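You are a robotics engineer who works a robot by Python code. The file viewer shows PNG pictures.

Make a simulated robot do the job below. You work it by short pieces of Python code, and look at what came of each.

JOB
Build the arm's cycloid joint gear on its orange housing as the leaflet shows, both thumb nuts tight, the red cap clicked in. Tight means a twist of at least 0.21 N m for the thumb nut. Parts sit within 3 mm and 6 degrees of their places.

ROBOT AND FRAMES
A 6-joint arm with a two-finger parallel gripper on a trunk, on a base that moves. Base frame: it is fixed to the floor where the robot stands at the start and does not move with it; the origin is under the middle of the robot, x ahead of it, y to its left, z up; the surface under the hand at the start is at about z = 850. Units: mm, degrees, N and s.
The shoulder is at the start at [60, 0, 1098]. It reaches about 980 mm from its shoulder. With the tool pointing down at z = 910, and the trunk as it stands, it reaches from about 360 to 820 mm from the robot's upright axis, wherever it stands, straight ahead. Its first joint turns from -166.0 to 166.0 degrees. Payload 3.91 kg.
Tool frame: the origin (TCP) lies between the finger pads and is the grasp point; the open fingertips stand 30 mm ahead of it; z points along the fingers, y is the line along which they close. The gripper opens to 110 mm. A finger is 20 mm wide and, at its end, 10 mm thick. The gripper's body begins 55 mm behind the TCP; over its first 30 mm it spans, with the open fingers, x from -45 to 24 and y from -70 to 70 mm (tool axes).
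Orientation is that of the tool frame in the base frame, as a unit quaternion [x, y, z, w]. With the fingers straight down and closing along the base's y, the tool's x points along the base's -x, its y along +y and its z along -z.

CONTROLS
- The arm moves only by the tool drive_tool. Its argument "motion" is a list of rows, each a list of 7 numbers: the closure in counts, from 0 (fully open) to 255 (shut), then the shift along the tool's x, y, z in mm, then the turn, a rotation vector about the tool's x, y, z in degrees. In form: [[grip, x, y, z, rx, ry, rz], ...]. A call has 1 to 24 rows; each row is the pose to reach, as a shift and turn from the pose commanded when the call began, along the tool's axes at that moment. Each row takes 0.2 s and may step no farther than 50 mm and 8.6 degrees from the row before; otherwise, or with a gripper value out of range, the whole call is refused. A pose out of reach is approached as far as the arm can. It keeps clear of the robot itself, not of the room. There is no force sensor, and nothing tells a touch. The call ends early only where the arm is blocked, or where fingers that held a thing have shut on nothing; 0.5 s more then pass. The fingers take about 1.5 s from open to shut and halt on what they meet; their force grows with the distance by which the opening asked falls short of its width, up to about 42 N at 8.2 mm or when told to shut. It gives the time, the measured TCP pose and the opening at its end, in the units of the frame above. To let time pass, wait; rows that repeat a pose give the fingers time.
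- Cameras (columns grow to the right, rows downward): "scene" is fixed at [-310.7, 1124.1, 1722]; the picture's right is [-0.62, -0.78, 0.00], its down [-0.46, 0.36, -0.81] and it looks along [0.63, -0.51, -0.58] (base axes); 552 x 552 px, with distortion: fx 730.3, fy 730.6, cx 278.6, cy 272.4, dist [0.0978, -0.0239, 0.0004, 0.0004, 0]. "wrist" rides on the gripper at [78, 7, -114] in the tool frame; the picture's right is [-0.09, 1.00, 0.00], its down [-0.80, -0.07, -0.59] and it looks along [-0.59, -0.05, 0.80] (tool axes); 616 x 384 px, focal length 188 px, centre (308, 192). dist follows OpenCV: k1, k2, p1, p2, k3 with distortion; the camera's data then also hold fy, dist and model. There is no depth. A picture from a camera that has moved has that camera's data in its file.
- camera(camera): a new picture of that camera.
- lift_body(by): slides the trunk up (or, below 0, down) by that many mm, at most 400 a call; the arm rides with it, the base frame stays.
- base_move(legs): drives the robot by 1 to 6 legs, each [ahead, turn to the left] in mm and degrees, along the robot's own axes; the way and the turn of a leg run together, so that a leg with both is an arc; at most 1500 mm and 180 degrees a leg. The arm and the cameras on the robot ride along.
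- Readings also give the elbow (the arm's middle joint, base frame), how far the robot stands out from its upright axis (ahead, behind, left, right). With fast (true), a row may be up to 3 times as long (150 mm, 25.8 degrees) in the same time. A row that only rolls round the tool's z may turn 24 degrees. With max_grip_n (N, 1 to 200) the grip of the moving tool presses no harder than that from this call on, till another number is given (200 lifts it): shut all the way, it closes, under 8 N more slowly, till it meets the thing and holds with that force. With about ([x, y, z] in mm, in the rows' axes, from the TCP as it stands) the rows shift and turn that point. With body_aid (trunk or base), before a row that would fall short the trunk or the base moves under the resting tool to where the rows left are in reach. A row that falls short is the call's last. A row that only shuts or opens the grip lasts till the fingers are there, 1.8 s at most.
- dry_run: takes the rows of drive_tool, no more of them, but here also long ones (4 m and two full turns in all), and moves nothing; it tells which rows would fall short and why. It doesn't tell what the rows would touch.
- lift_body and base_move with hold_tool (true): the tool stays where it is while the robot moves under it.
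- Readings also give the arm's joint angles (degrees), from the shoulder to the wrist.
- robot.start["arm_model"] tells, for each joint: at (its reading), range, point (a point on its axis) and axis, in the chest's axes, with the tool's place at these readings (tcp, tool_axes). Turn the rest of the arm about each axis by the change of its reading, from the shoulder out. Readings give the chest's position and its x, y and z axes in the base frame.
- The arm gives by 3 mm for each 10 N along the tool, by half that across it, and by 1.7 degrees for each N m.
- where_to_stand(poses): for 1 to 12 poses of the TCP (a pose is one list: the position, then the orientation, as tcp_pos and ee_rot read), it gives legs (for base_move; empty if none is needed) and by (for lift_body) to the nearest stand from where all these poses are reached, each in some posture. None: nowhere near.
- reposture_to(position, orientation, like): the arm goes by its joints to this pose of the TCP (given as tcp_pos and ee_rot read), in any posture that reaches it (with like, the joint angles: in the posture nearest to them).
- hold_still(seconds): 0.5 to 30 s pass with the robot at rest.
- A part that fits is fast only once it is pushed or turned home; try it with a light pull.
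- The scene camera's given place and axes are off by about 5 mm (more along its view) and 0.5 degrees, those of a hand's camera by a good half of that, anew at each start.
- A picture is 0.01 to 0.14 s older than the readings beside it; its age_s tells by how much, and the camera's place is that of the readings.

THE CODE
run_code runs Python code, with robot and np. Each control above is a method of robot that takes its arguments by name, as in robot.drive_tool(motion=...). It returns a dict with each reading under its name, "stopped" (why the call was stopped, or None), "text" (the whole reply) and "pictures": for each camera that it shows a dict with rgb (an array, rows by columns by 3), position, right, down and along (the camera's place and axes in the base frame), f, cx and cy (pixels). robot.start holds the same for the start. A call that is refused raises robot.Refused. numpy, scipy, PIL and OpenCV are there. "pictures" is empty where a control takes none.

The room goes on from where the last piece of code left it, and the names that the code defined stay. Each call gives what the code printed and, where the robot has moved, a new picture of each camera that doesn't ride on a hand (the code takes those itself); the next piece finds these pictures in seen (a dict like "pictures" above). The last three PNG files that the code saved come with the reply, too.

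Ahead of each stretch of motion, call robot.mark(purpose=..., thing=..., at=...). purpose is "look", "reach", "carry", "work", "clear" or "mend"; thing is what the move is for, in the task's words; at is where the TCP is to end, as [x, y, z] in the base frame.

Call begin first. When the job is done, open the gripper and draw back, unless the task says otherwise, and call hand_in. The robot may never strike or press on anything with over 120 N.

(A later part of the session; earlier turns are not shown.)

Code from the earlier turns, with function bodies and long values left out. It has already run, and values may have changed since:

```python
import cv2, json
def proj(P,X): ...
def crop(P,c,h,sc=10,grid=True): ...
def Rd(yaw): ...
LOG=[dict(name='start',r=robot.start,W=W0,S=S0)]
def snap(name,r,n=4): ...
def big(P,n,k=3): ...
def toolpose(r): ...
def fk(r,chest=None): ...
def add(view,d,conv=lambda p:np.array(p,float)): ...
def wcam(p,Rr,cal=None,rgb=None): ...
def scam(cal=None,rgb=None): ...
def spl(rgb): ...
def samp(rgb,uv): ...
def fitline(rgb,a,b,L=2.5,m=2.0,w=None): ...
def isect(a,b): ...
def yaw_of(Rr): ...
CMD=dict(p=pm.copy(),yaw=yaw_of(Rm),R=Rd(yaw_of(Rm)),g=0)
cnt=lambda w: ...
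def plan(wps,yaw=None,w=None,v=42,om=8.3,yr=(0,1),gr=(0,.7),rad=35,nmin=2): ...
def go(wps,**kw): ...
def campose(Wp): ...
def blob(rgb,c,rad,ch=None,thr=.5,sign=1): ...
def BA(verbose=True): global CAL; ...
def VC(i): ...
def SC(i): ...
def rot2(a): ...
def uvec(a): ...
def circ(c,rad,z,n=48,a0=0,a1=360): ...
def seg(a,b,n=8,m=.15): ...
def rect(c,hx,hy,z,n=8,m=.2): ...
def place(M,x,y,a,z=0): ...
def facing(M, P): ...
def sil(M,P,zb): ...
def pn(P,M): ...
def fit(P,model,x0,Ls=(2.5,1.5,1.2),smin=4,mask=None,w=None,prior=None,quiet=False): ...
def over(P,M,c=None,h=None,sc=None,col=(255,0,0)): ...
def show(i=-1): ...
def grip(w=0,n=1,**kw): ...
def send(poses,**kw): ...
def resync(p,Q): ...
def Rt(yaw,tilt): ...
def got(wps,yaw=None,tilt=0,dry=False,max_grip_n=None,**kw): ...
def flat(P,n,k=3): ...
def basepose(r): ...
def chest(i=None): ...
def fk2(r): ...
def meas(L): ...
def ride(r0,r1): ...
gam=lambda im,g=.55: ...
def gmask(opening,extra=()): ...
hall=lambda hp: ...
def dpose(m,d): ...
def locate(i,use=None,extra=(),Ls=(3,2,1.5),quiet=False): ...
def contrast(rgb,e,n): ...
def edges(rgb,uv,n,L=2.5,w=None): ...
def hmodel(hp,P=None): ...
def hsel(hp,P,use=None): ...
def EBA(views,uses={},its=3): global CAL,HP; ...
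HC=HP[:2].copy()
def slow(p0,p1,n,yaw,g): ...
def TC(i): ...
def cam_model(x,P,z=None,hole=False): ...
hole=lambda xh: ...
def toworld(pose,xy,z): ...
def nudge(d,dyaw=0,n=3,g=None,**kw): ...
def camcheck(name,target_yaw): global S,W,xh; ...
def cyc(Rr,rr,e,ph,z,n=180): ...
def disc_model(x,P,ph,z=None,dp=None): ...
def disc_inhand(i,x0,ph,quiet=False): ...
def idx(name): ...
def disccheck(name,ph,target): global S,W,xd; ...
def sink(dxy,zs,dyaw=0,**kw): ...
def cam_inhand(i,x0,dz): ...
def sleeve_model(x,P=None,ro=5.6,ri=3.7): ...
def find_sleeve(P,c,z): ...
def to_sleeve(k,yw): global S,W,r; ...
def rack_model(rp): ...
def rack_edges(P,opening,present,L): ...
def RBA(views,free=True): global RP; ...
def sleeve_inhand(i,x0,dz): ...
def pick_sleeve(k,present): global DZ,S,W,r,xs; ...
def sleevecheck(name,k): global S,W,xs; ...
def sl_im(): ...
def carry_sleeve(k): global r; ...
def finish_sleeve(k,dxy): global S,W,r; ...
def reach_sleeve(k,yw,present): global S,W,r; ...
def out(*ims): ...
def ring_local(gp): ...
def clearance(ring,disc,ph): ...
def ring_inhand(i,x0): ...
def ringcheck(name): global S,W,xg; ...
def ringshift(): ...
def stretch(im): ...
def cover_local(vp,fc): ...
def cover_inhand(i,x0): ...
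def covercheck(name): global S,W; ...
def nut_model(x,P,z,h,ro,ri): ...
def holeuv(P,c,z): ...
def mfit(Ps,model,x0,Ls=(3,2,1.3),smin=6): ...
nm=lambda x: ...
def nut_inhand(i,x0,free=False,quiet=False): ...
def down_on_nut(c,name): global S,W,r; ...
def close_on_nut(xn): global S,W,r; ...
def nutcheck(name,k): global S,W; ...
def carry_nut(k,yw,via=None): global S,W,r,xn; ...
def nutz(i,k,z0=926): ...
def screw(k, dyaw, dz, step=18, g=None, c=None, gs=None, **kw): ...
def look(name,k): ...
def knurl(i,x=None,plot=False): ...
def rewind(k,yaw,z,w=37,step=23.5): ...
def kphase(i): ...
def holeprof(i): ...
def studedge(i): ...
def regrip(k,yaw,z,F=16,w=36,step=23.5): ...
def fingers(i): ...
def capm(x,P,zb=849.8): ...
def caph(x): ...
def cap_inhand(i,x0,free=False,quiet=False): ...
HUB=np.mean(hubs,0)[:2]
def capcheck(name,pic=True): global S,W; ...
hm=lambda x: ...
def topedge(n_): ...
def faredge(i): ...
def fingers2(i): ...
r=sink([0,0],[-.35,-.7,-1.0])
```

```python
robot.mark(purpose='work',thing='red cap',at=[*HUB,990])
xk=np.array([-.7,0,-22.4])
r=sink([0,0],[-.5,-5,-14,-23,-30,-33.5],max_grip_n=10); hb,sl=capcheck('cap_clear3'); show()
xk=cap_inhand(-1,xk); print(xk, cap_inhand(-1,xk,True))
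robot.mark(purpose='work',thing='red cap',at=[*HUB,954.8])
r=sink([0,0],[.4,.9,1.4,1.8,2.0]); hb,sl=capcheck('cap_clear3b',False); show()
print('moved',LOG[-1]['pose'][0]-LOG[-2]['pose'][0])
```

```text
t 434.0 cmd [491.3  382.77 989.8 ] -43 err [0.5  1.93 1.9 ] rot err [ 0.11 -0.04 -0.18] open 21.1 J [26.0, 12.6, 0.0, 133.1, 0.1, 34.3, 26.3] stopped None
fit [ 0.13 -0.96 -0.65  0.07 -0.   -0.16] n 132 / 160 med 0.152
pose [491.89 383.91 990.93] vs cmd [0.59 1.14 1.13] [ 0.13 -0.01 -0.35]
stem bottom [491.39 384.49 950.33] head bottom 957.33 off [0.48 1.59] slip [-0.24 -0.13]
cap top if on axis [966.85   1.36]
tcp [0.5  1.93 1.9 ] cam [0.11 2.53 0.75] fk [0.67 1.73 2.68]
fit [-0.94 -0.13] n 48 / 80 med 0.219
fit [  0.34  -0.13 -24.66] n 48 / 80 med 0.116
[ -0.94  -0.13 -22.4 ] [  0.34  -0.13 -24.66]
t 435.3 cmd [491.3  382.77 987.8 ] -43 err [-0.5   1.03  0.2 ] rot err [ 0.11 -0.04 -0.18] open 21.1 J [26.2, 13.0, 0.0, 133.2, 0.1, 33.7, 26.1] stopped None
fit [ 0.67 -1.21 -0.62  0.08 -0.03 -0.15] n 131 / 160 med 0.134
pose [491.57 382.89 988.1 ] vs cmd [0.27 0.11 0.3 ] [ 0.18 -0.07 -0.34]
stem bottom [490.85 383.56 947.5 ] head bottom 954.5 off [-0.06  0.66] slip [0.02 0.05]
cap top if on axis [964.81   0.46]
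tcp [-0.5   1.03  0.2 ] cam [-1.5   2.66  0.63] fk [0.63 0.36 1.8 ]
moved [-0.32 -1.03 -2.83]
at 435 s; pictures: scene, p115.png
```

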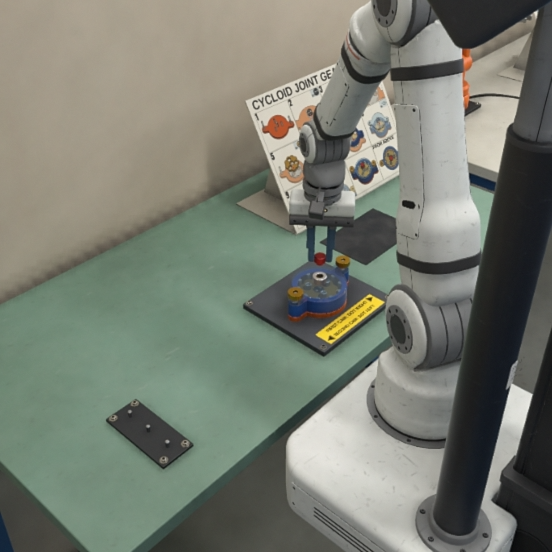

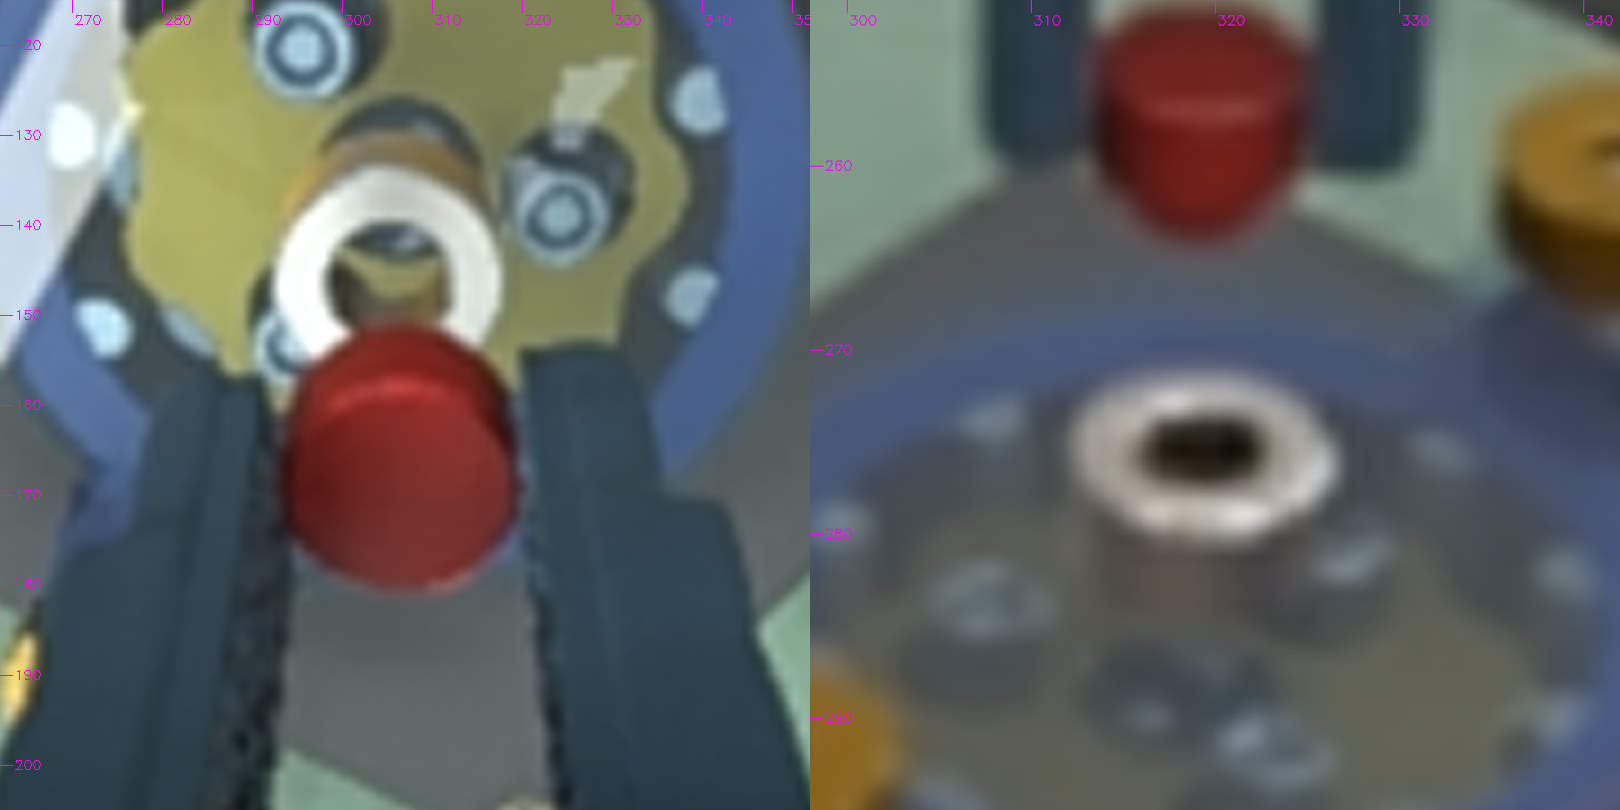

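```python
t=HUB-rot2(-43)@np.array([-.7,0])+[-.05,.2]
r=send(slow(CMD['p'],(*t,966),4,-43,255)[:-1]+[((*t,z),-43,255) for z in (965.3,962.6,960.4,958.9,958.0)]); hb,sl=capcheck('cap_in7'); show(); print(topedge('cap_in7'))
```

```text
t 437.2 cmd [491.37 382.62 958.  ] -43 err [-1.47  0.68 -1.2 ] rot err [ 0.    0.   -0.18] open 21.1 J [26.1, 17.1, 0.0, 134.4, 0.1, 28.5, 26.2] stopped None
fit [ 0.36 -1.19  0.41  0.12 -0.1  -0.12] n 118 / 160 med 0.111
pose [491.14 382.68 957.75] vs cmd [-0.23  0.06 -0.25] [ 0.19 -0.12 -0.31]
stem bottom [490.45 383.36 917.15] head bottom 924.15 off [-0.46  0.46] slip [0.07 0.08]
cap top if on axis [934.24  -0.04]
tcp [-1.47  0.68 -1.2 ] cam [-0.32  1.93 -1.61] fk [0.05 1.27 0.77]
cap_in7     R [ 82  84  88 102  96 103 109 109 109 113 128 111  99  97  93  76  71 133 123  87  83]
            G [ 84  85  86  83  51  37  35  34  34  37  50  33  23  23  25  23  41 121 118  83  77]
0.41
at 437 s; pictures: scene, p116.png
```

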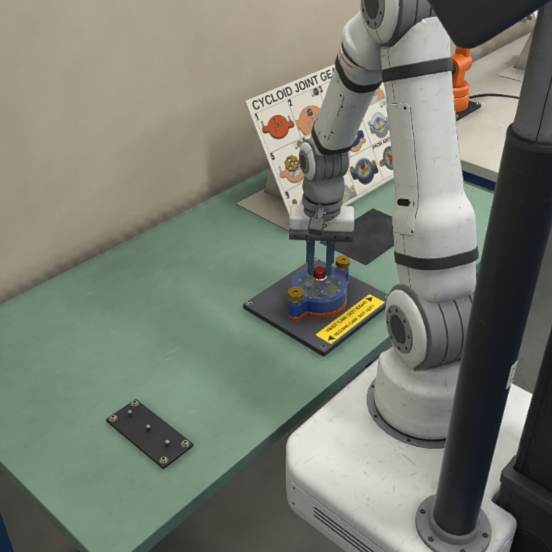

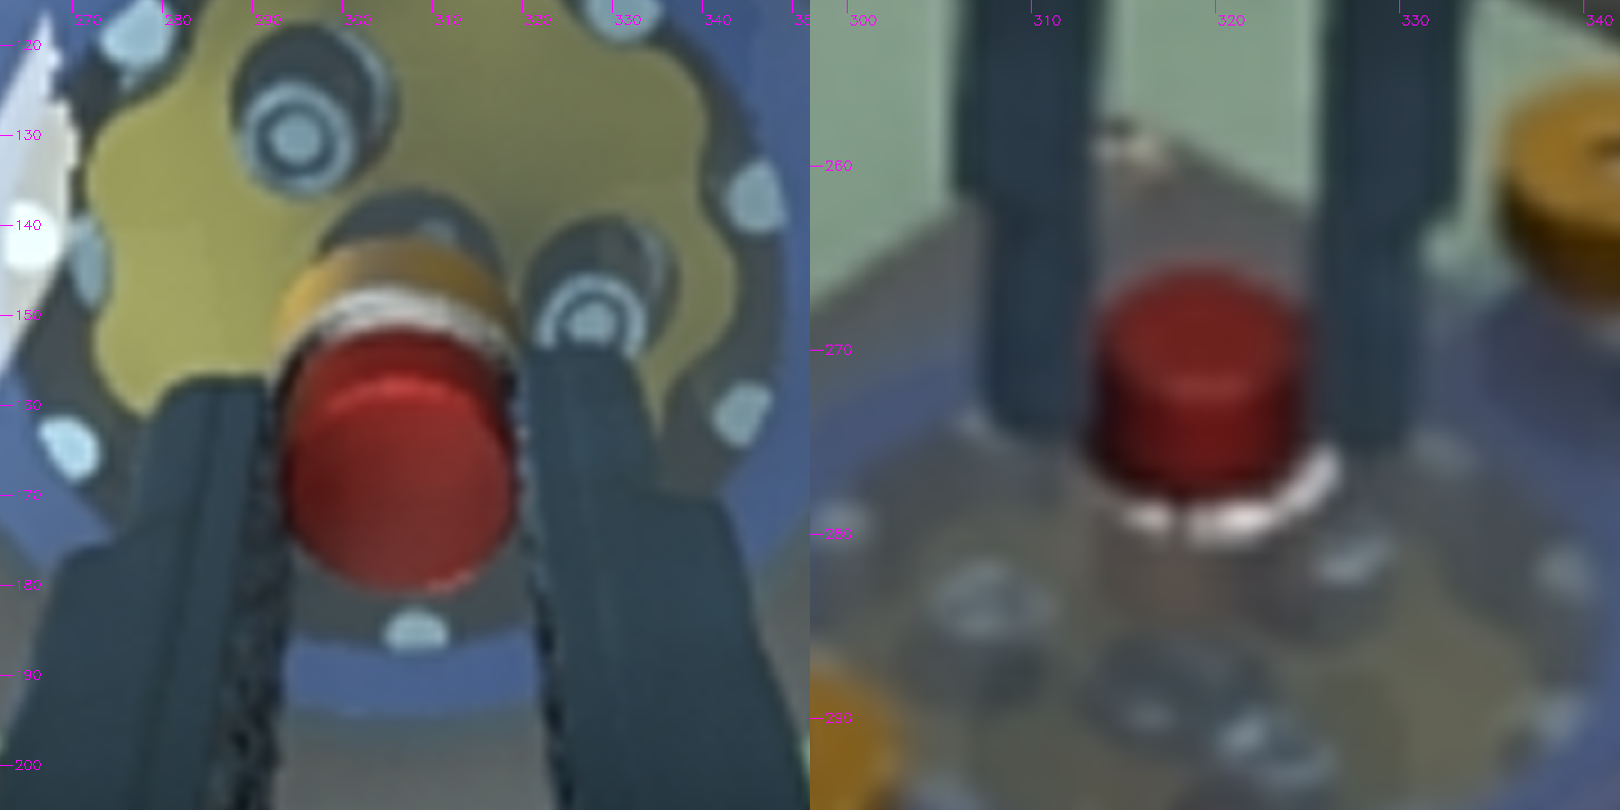

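```python
r=sink([.15,-.15],[.4,1.4,2.6,4,5.6,7.4,9.2,10.8,12,12.6],max_grip_n=42); hb,sl=capcheck('cap_press7'); show(); print(topedge('cap_press7'),faredge(-2),faredge(-1))
out(*[crop(LOG[idx(n_)]['S'],(319,274),12,25)[0] for n_ in ('cap_g2','cap_ease4','cap_press7')])
out(*[crop(LOG[idx(n_)]['W'],(306,162),24,13)[0] for n_ in ('cap_g2','cap_ease4','cap_press7')])
```

```text
t 439.3 cmd [491.52 382.47 945.4 ] -43 err [0.38 0.93 9.1 ] rot err [-0.08 -0.21 -0.18] open 20.2 J [26.1, 17.7, 0.0, 134.4, -0.1, 27.7, 26.3] stopped None
fit [ 0.17 -1.63  0.87  0.38 -0.06 -0.14] n 114 / 160 med 0.111
pose [491.14 381.87 955.02] vs cmd [-0.38 -0.6   9.62] [ 0.28 -0.29 -0.3 ]
stem bottom [490.57 382.62 914.42] head bottom 921.42 off [-0.34 -0.28] slip [0.03 0.09]
cap top if on axis [932.54  -0.41]
tcp [0.38 0.93 9.1 ] cam [-1.07  1.57  8.39] fk [-1.06  0.53  8.75]
cap_press7  R [ 83  84  84  86  95  94  92 100 104 104 108 122 103  94  94  84  94 146 125  85  81]
            G [ 85  86  88  88  86  63  39  34  34  33  36  51  32  22  22  21  51 125 118  82  77]
1.63 [-1.05 -0.16] [-1.05 -0.13]
at 439 s; pictures: scene, p117.png, p118.png, p119.png
```

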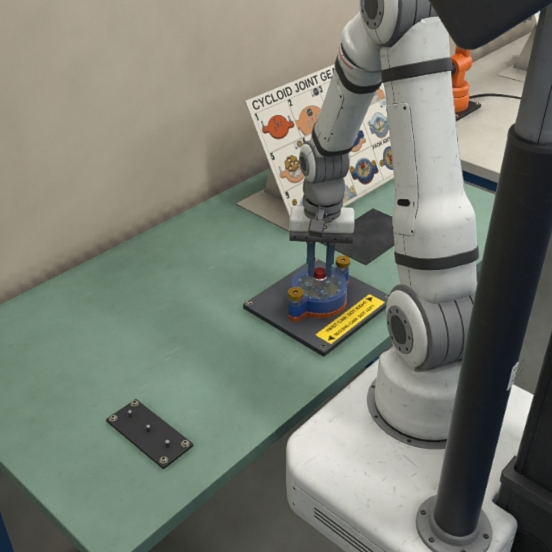

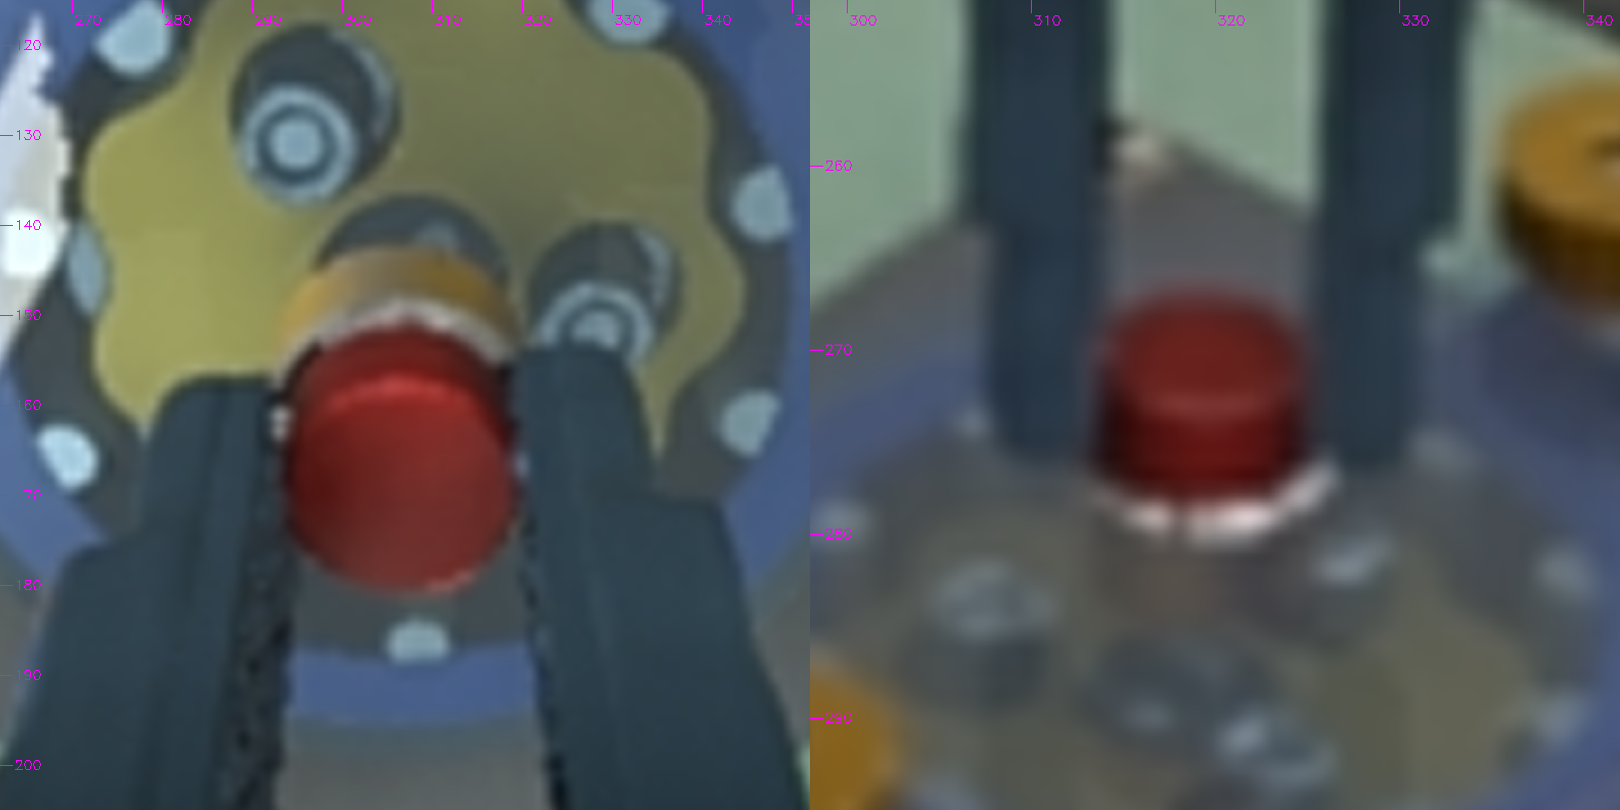

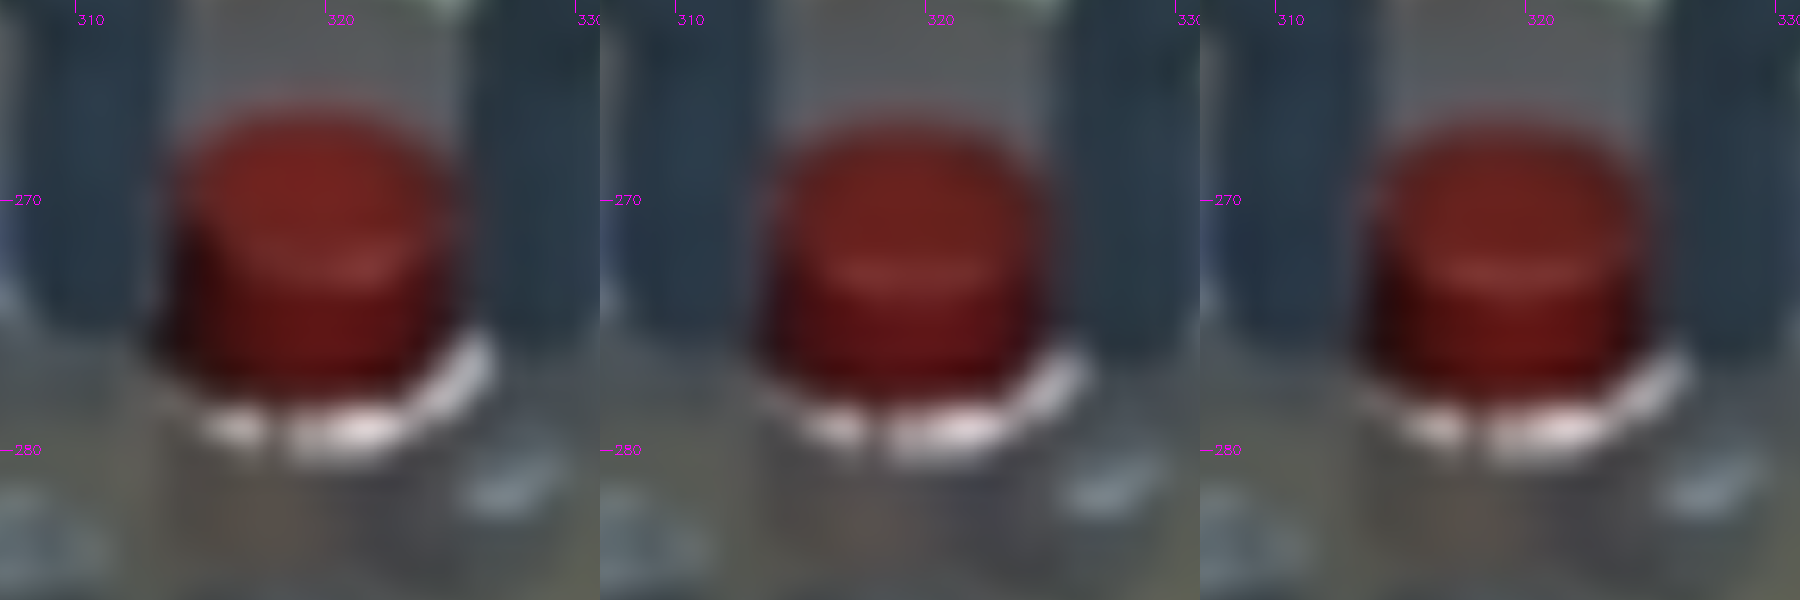

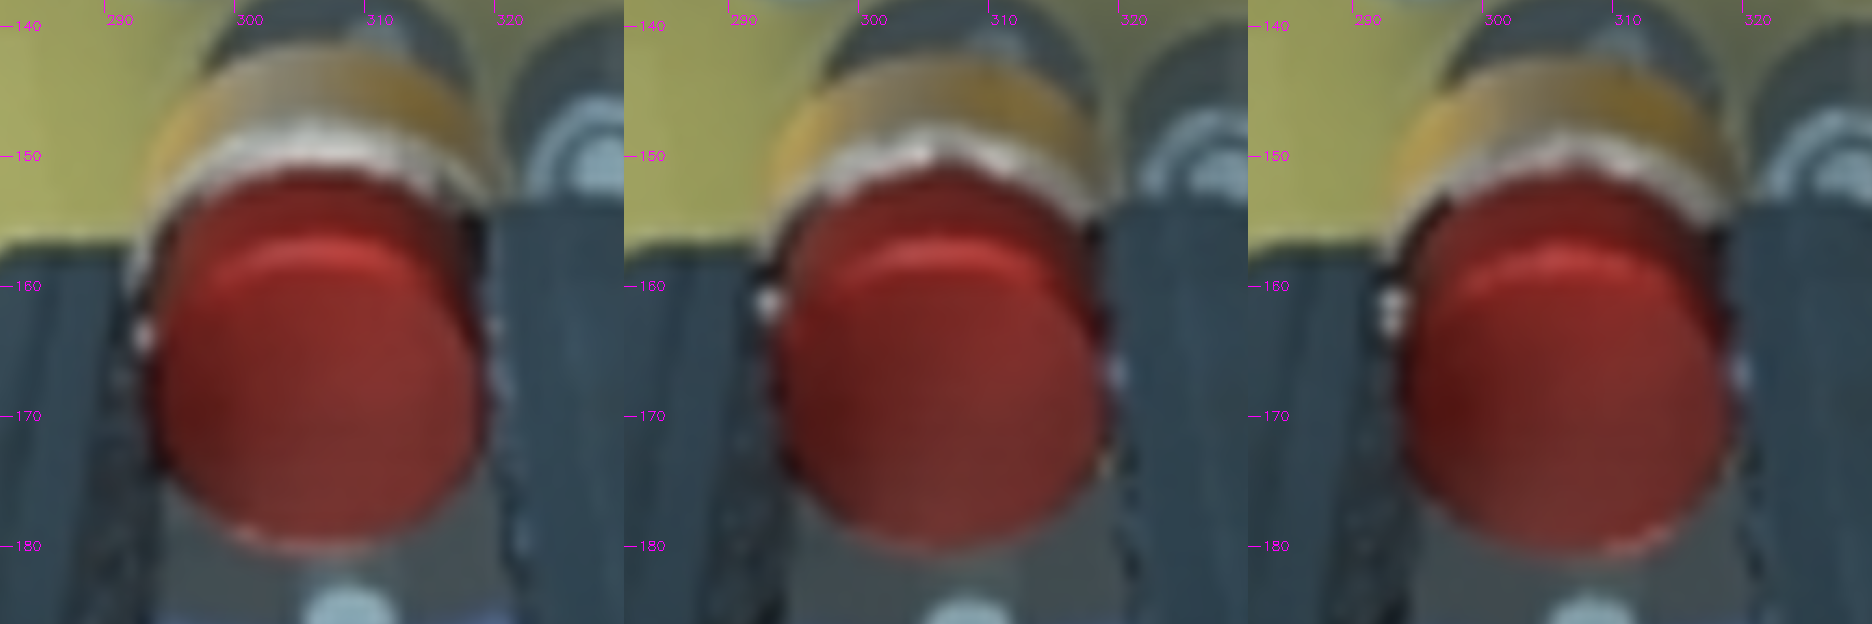

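```python
r=sink([0,0],[-2,-4.6,-6.6,-7.9,-8.7,-9.3,-9.8,-10.1]); hb,sl=capcheck('cap_pull7'); show(); print(topedge('cap_pull7'),faredge(-2),faredge(-1))
print('moved',LOG[-1]['pose'][0]-LOG[-2]['pose'][0])
```

```text
t 441.1 cmd [491.52 382.47 955.5 ] -43 err [ 0.48  0.93 -1.  ] rot err [-0.15 -0.06 -0.18] open 20.2 J [26.1, 17.4, 0.0, 134.5, -0.1, 27.9, 26.4] stopped None
fit [-0.26 -1.16  0.27  0.19 -0.16 -0.11] n 115 / 160 med 0.12
pose [490.88 382.39 954.93] vs cmd [-0.64 -0.08 -0.57] [ 0.07 -0.28 -0.32]
stem bottom [490.31 382.98 914.32] head bottom 921.32 off [-0.6   0.09] slip [0.05 0.07]
cap top if on axis [931.66  -0.29]
tcp [ 0.48  0.93 -1.  ] cam [-0.64  1.51 -1.36] fk [-1.02  0.74 -0.18]
cap_pull7   R [ 82  84  84  86  94  93  93  99 104 104 107 121 102  94  93  83  94 146 127  88  84]
            G [ 85  86  87  88  86  63  39  34  34  33  36  51  31  22  22  21  51 125 119  83  79]
1.63 [-1.05 -0.13] [-1.03 -0.17]
moved [-0.25  0.51 -0.09]
at 441 s; pictures: scene, p120.png
```

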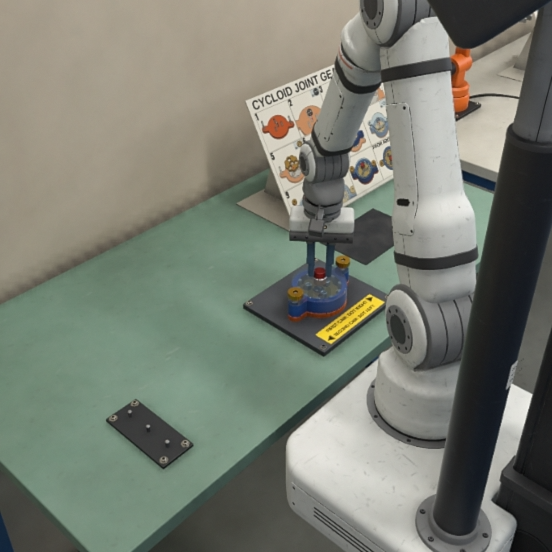

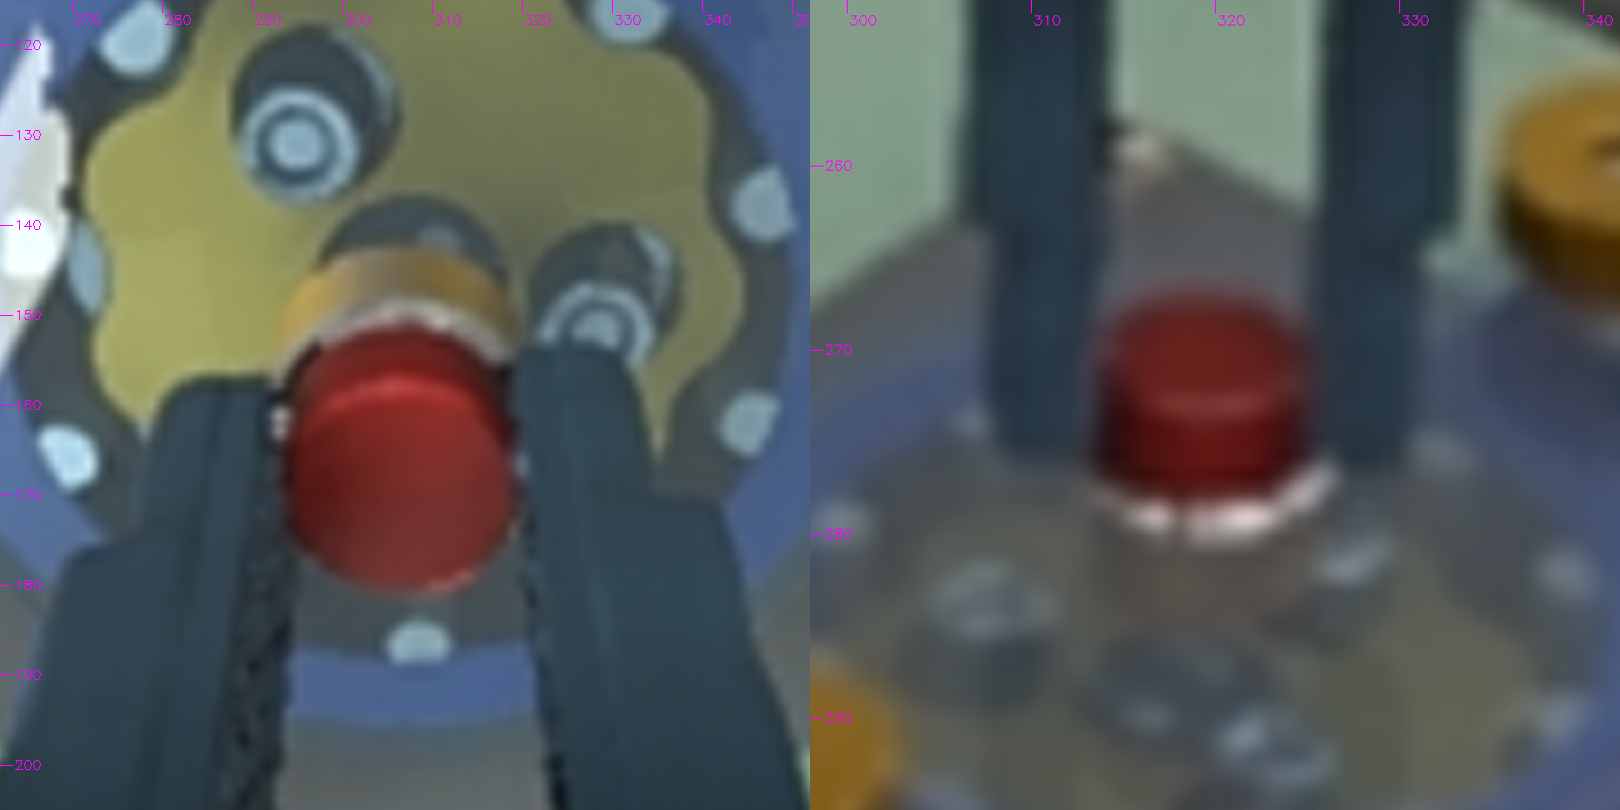

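```python
robot.mark(purpose='clear',thing='red cap',at=[*(HUB+[-5,-45]),1070])
r=grip(40); hb,sl=capcheck('cap_rel7'); show(); print(topedge('cap_rel7'))
print('moved',LOG[-1]['pose'][0]-LOG[-2]['pose'][0])
out(*[crop(LOG[idx(n_)]['S'],(319,274),12,25)[0] for n_ in ('cap_after','cap_rel4','cap_rel7')])
```

```text
t 441.9 cmd [491.52 382.47 955.5 ] -43 err [-0.52  1.63  0.7 ] rot err [-0.15 -0.06 -0.18] open 40.2 J [26.1, 17.3, 0.0, 134.5, -0.1, 28.0, 26.4] stopped None
fit [ 0.59 -1.18 -0.01  0.24 -0.04 -0.04] n 113 / 160 med 0.091
pose [491.37 382.21 956.02] vs cmd [-0.15 -0.26  0.52] [ 0.13 -0.14 -0.28]
stem bottom [490.69 382.85 915.42] head bottom 922.42 off [-0.21 -0.05] slip [-0.61 -0.03]
cap top if on axis [932.22  -0.22]
tcp [-0.52  1.63  0.7 ] cam [-0.7   0.29  0.24] fk [-1.21  0.77  0.59]
cap_rel7    R [ 82  83  84  87 103 116 125 136 140 139 140 147 119  99  96  84  95 148 129  90  86]
            G [ 84  86  87  87  84  67  47  43  42  41  44  56  36  23  23  22  51 126 120  85  81]
1.62
moved [ 0.49 -0.18  1.1 ]
at 442 s; pictures: scene, p121.png, p122.png
```

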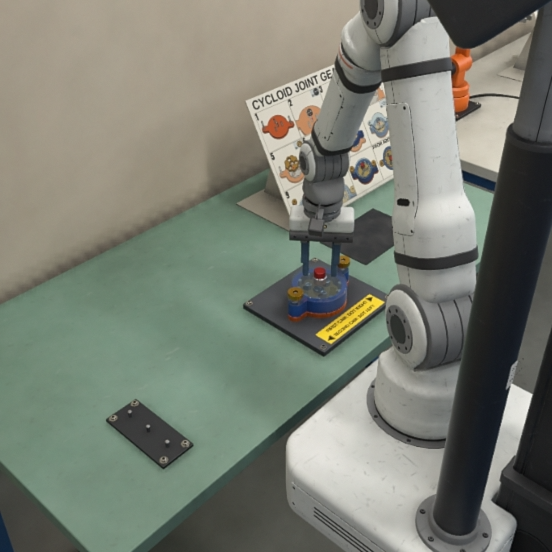

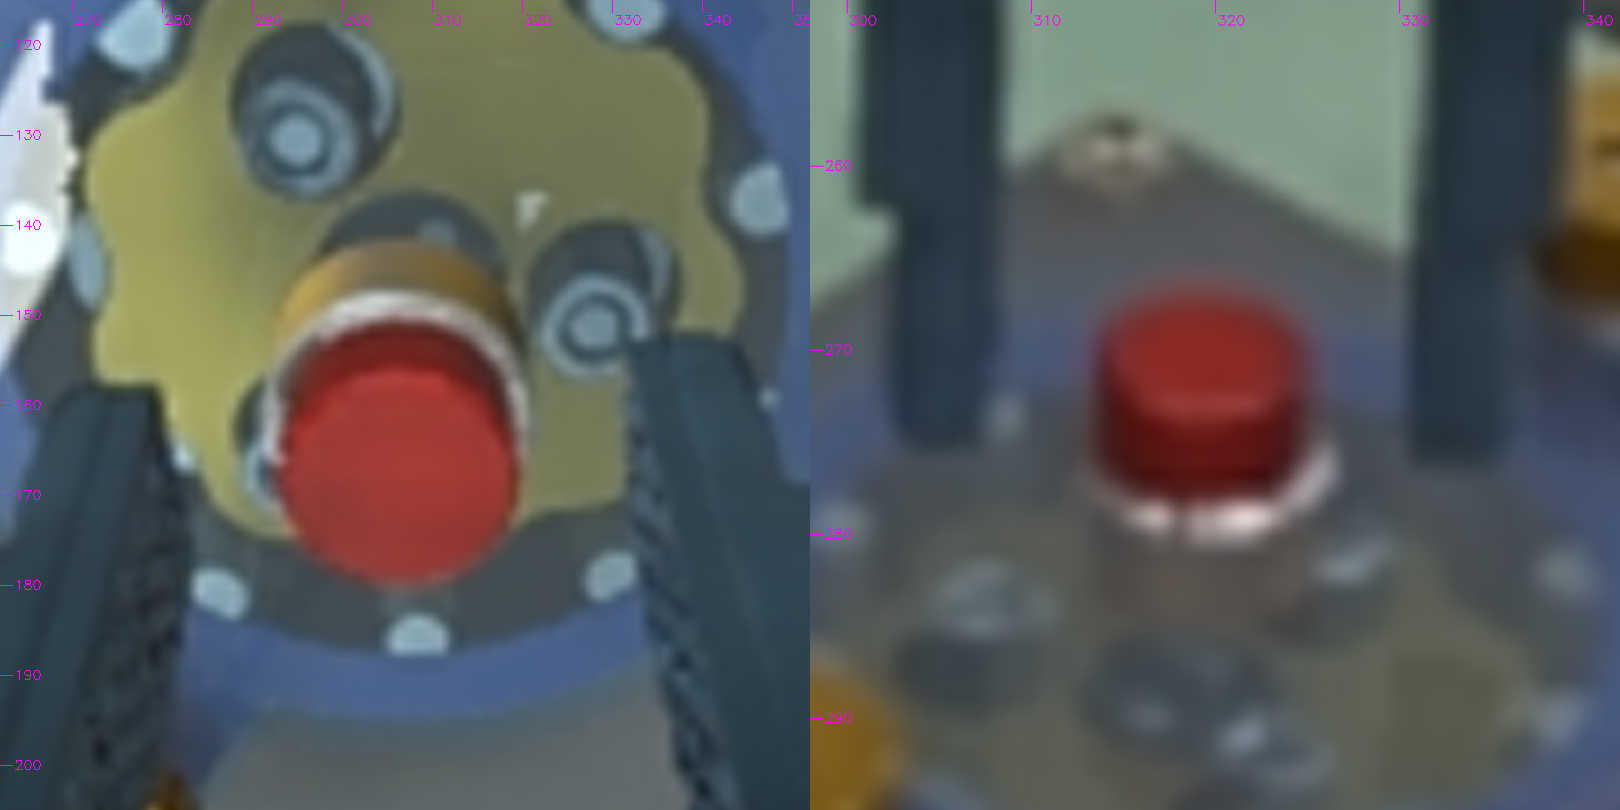

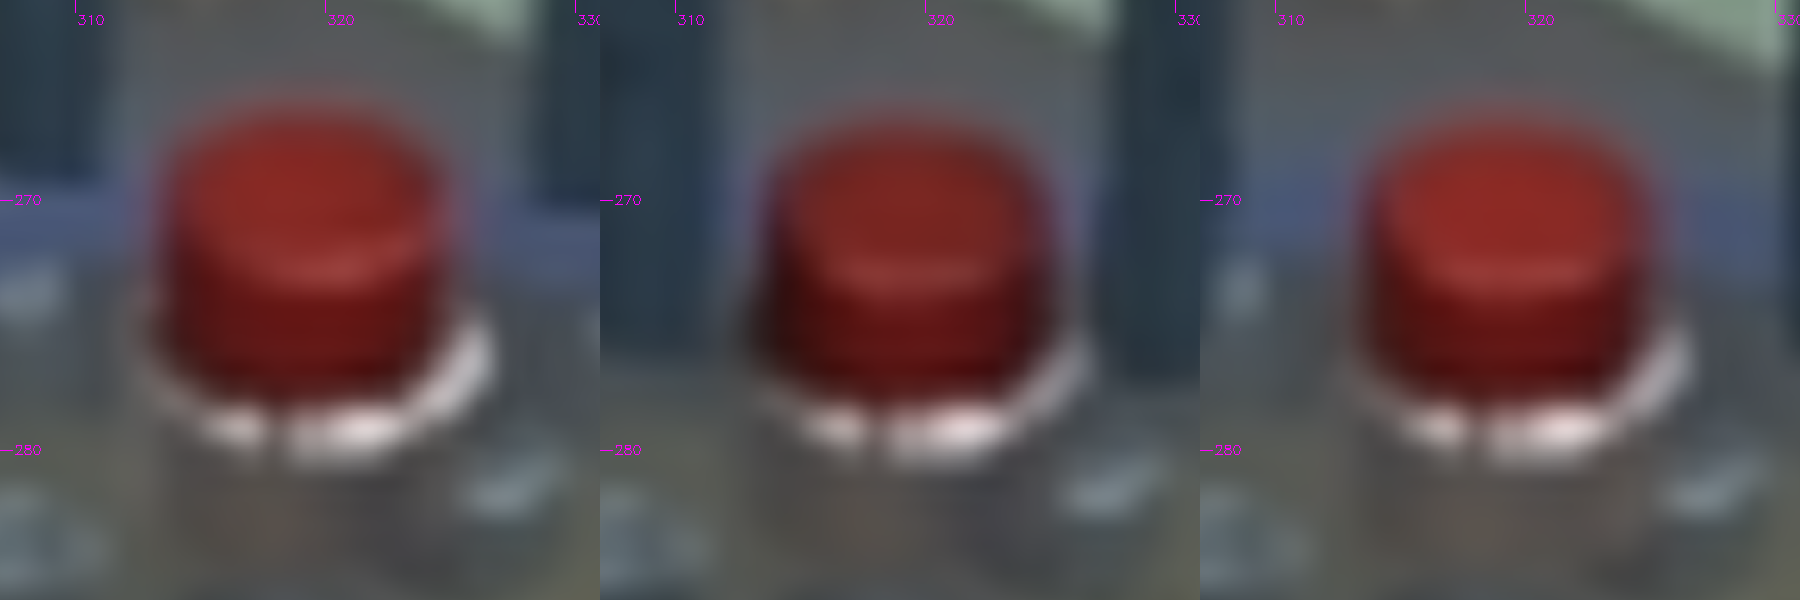

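```python
e=HUB+[15,-14]
robot.mark(purpose='clear',thing='red cap',at=[*e,1080])
r=go([(*CMD['p'][:2],1010),(*e,1080)],w=110,v=26,gr=(.2,.9),max_grip_n=200)
W,S=snap('final',r,8); print(topedge('final'))
pp,Q=locate(-1,use=('label','plate'),extra=[proj(VC(-1),np.vstack([circ(HC,53,907),circ(HC,53,862)])[:,:3])])
V=VC(-1); uv=proj(V,np.array([[*HC,905]]))[0]
out(cv2.resize(W['rgb'],None,fx=2,fy=2),crop(W,uv,65,7)[0])
out(LOG[0]['S']['rgb'],S['rgb'],crop(S,(319,290),50,8)[0])
```

```text
t 443.7 cmd [ 505.91  368.9  1080.  ] -43.0 err [-0.01  0.    1.7 ] rot err [-0.04 -0.11 -0.18] open 109.9 J [27.6, 5.0, 0.0, 124.6, 0.1, 50.4, 24.7] stopped None
final       R [ 77  78  79  87 114 154 180 193 196 195 192 186 140 111 105  93 100 150 131  92  89]
            G [ 79  80  81  81  80  75  61  55  53  54  57  66  39  24  26  24  52 126 122  88  83]
2.01
fit [-0.13 -0.26 -0.36  0.03 -0.02 -0.07] n 131 / 160 med 0.111
pose [ 505.43  369.16 1081.23] vs cmd [-0.48  0.26  1.23] [ 0.04 -0.09 -0.27]
at 444 s; pictures: scene, p123.png, p124.png
```

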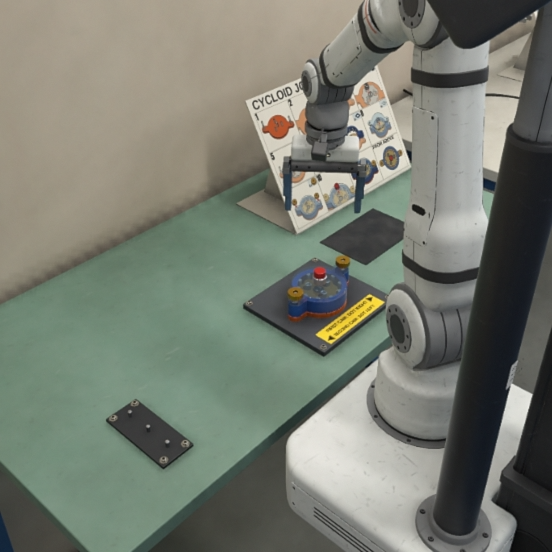

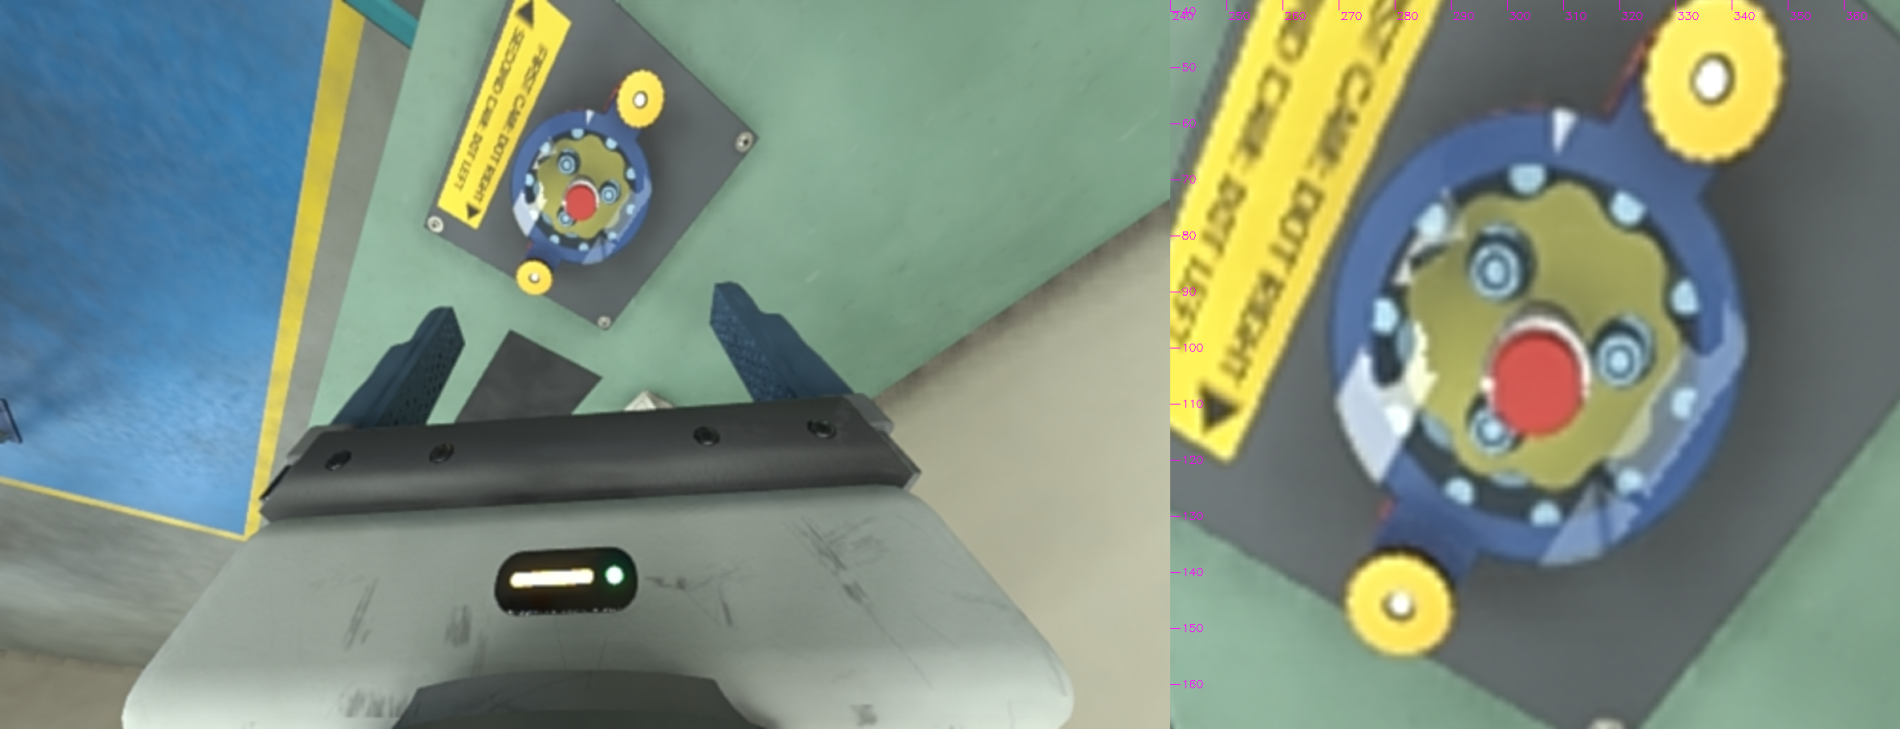

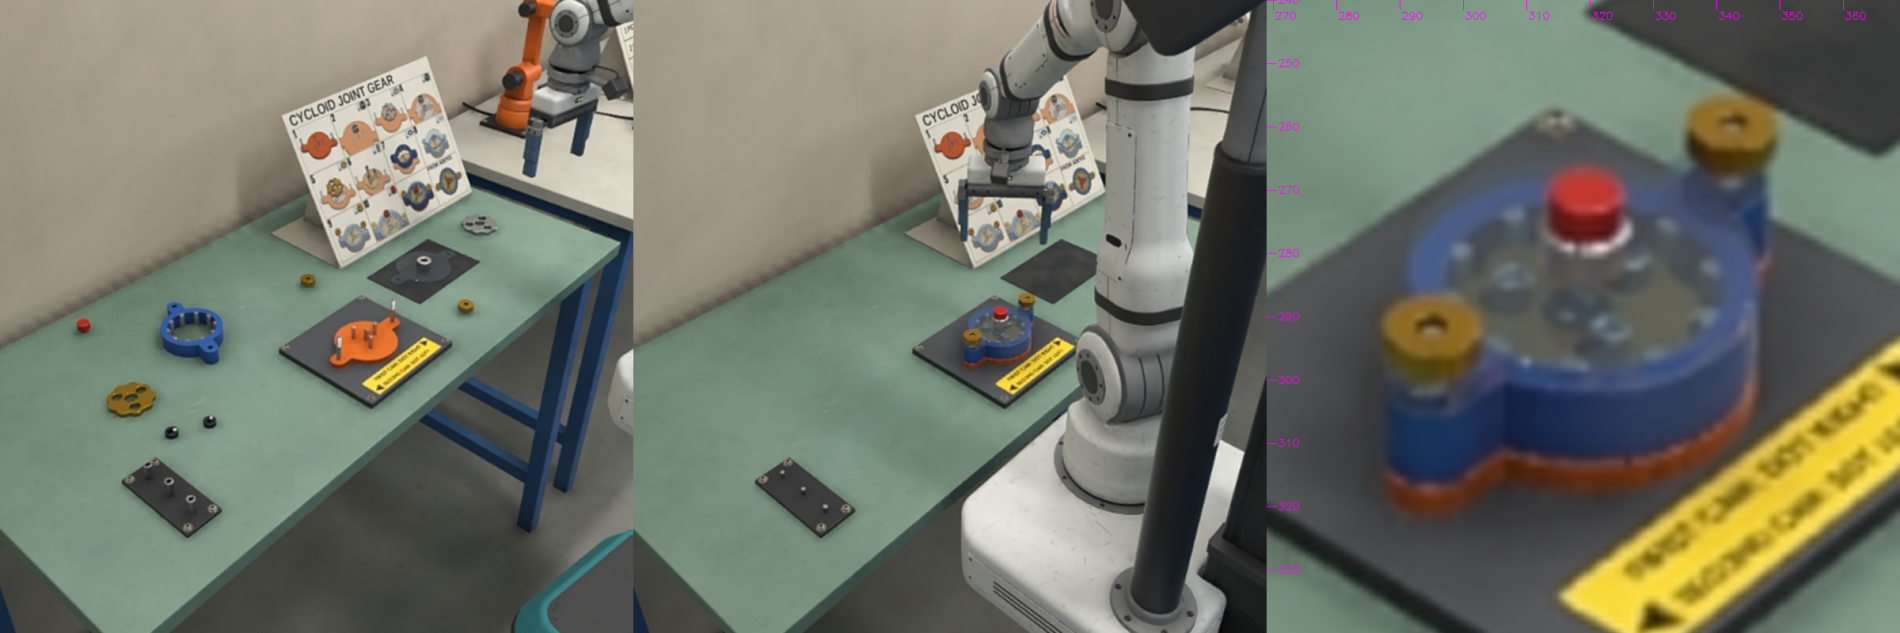

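Request:
hand_in()

```text
Handed in.
```

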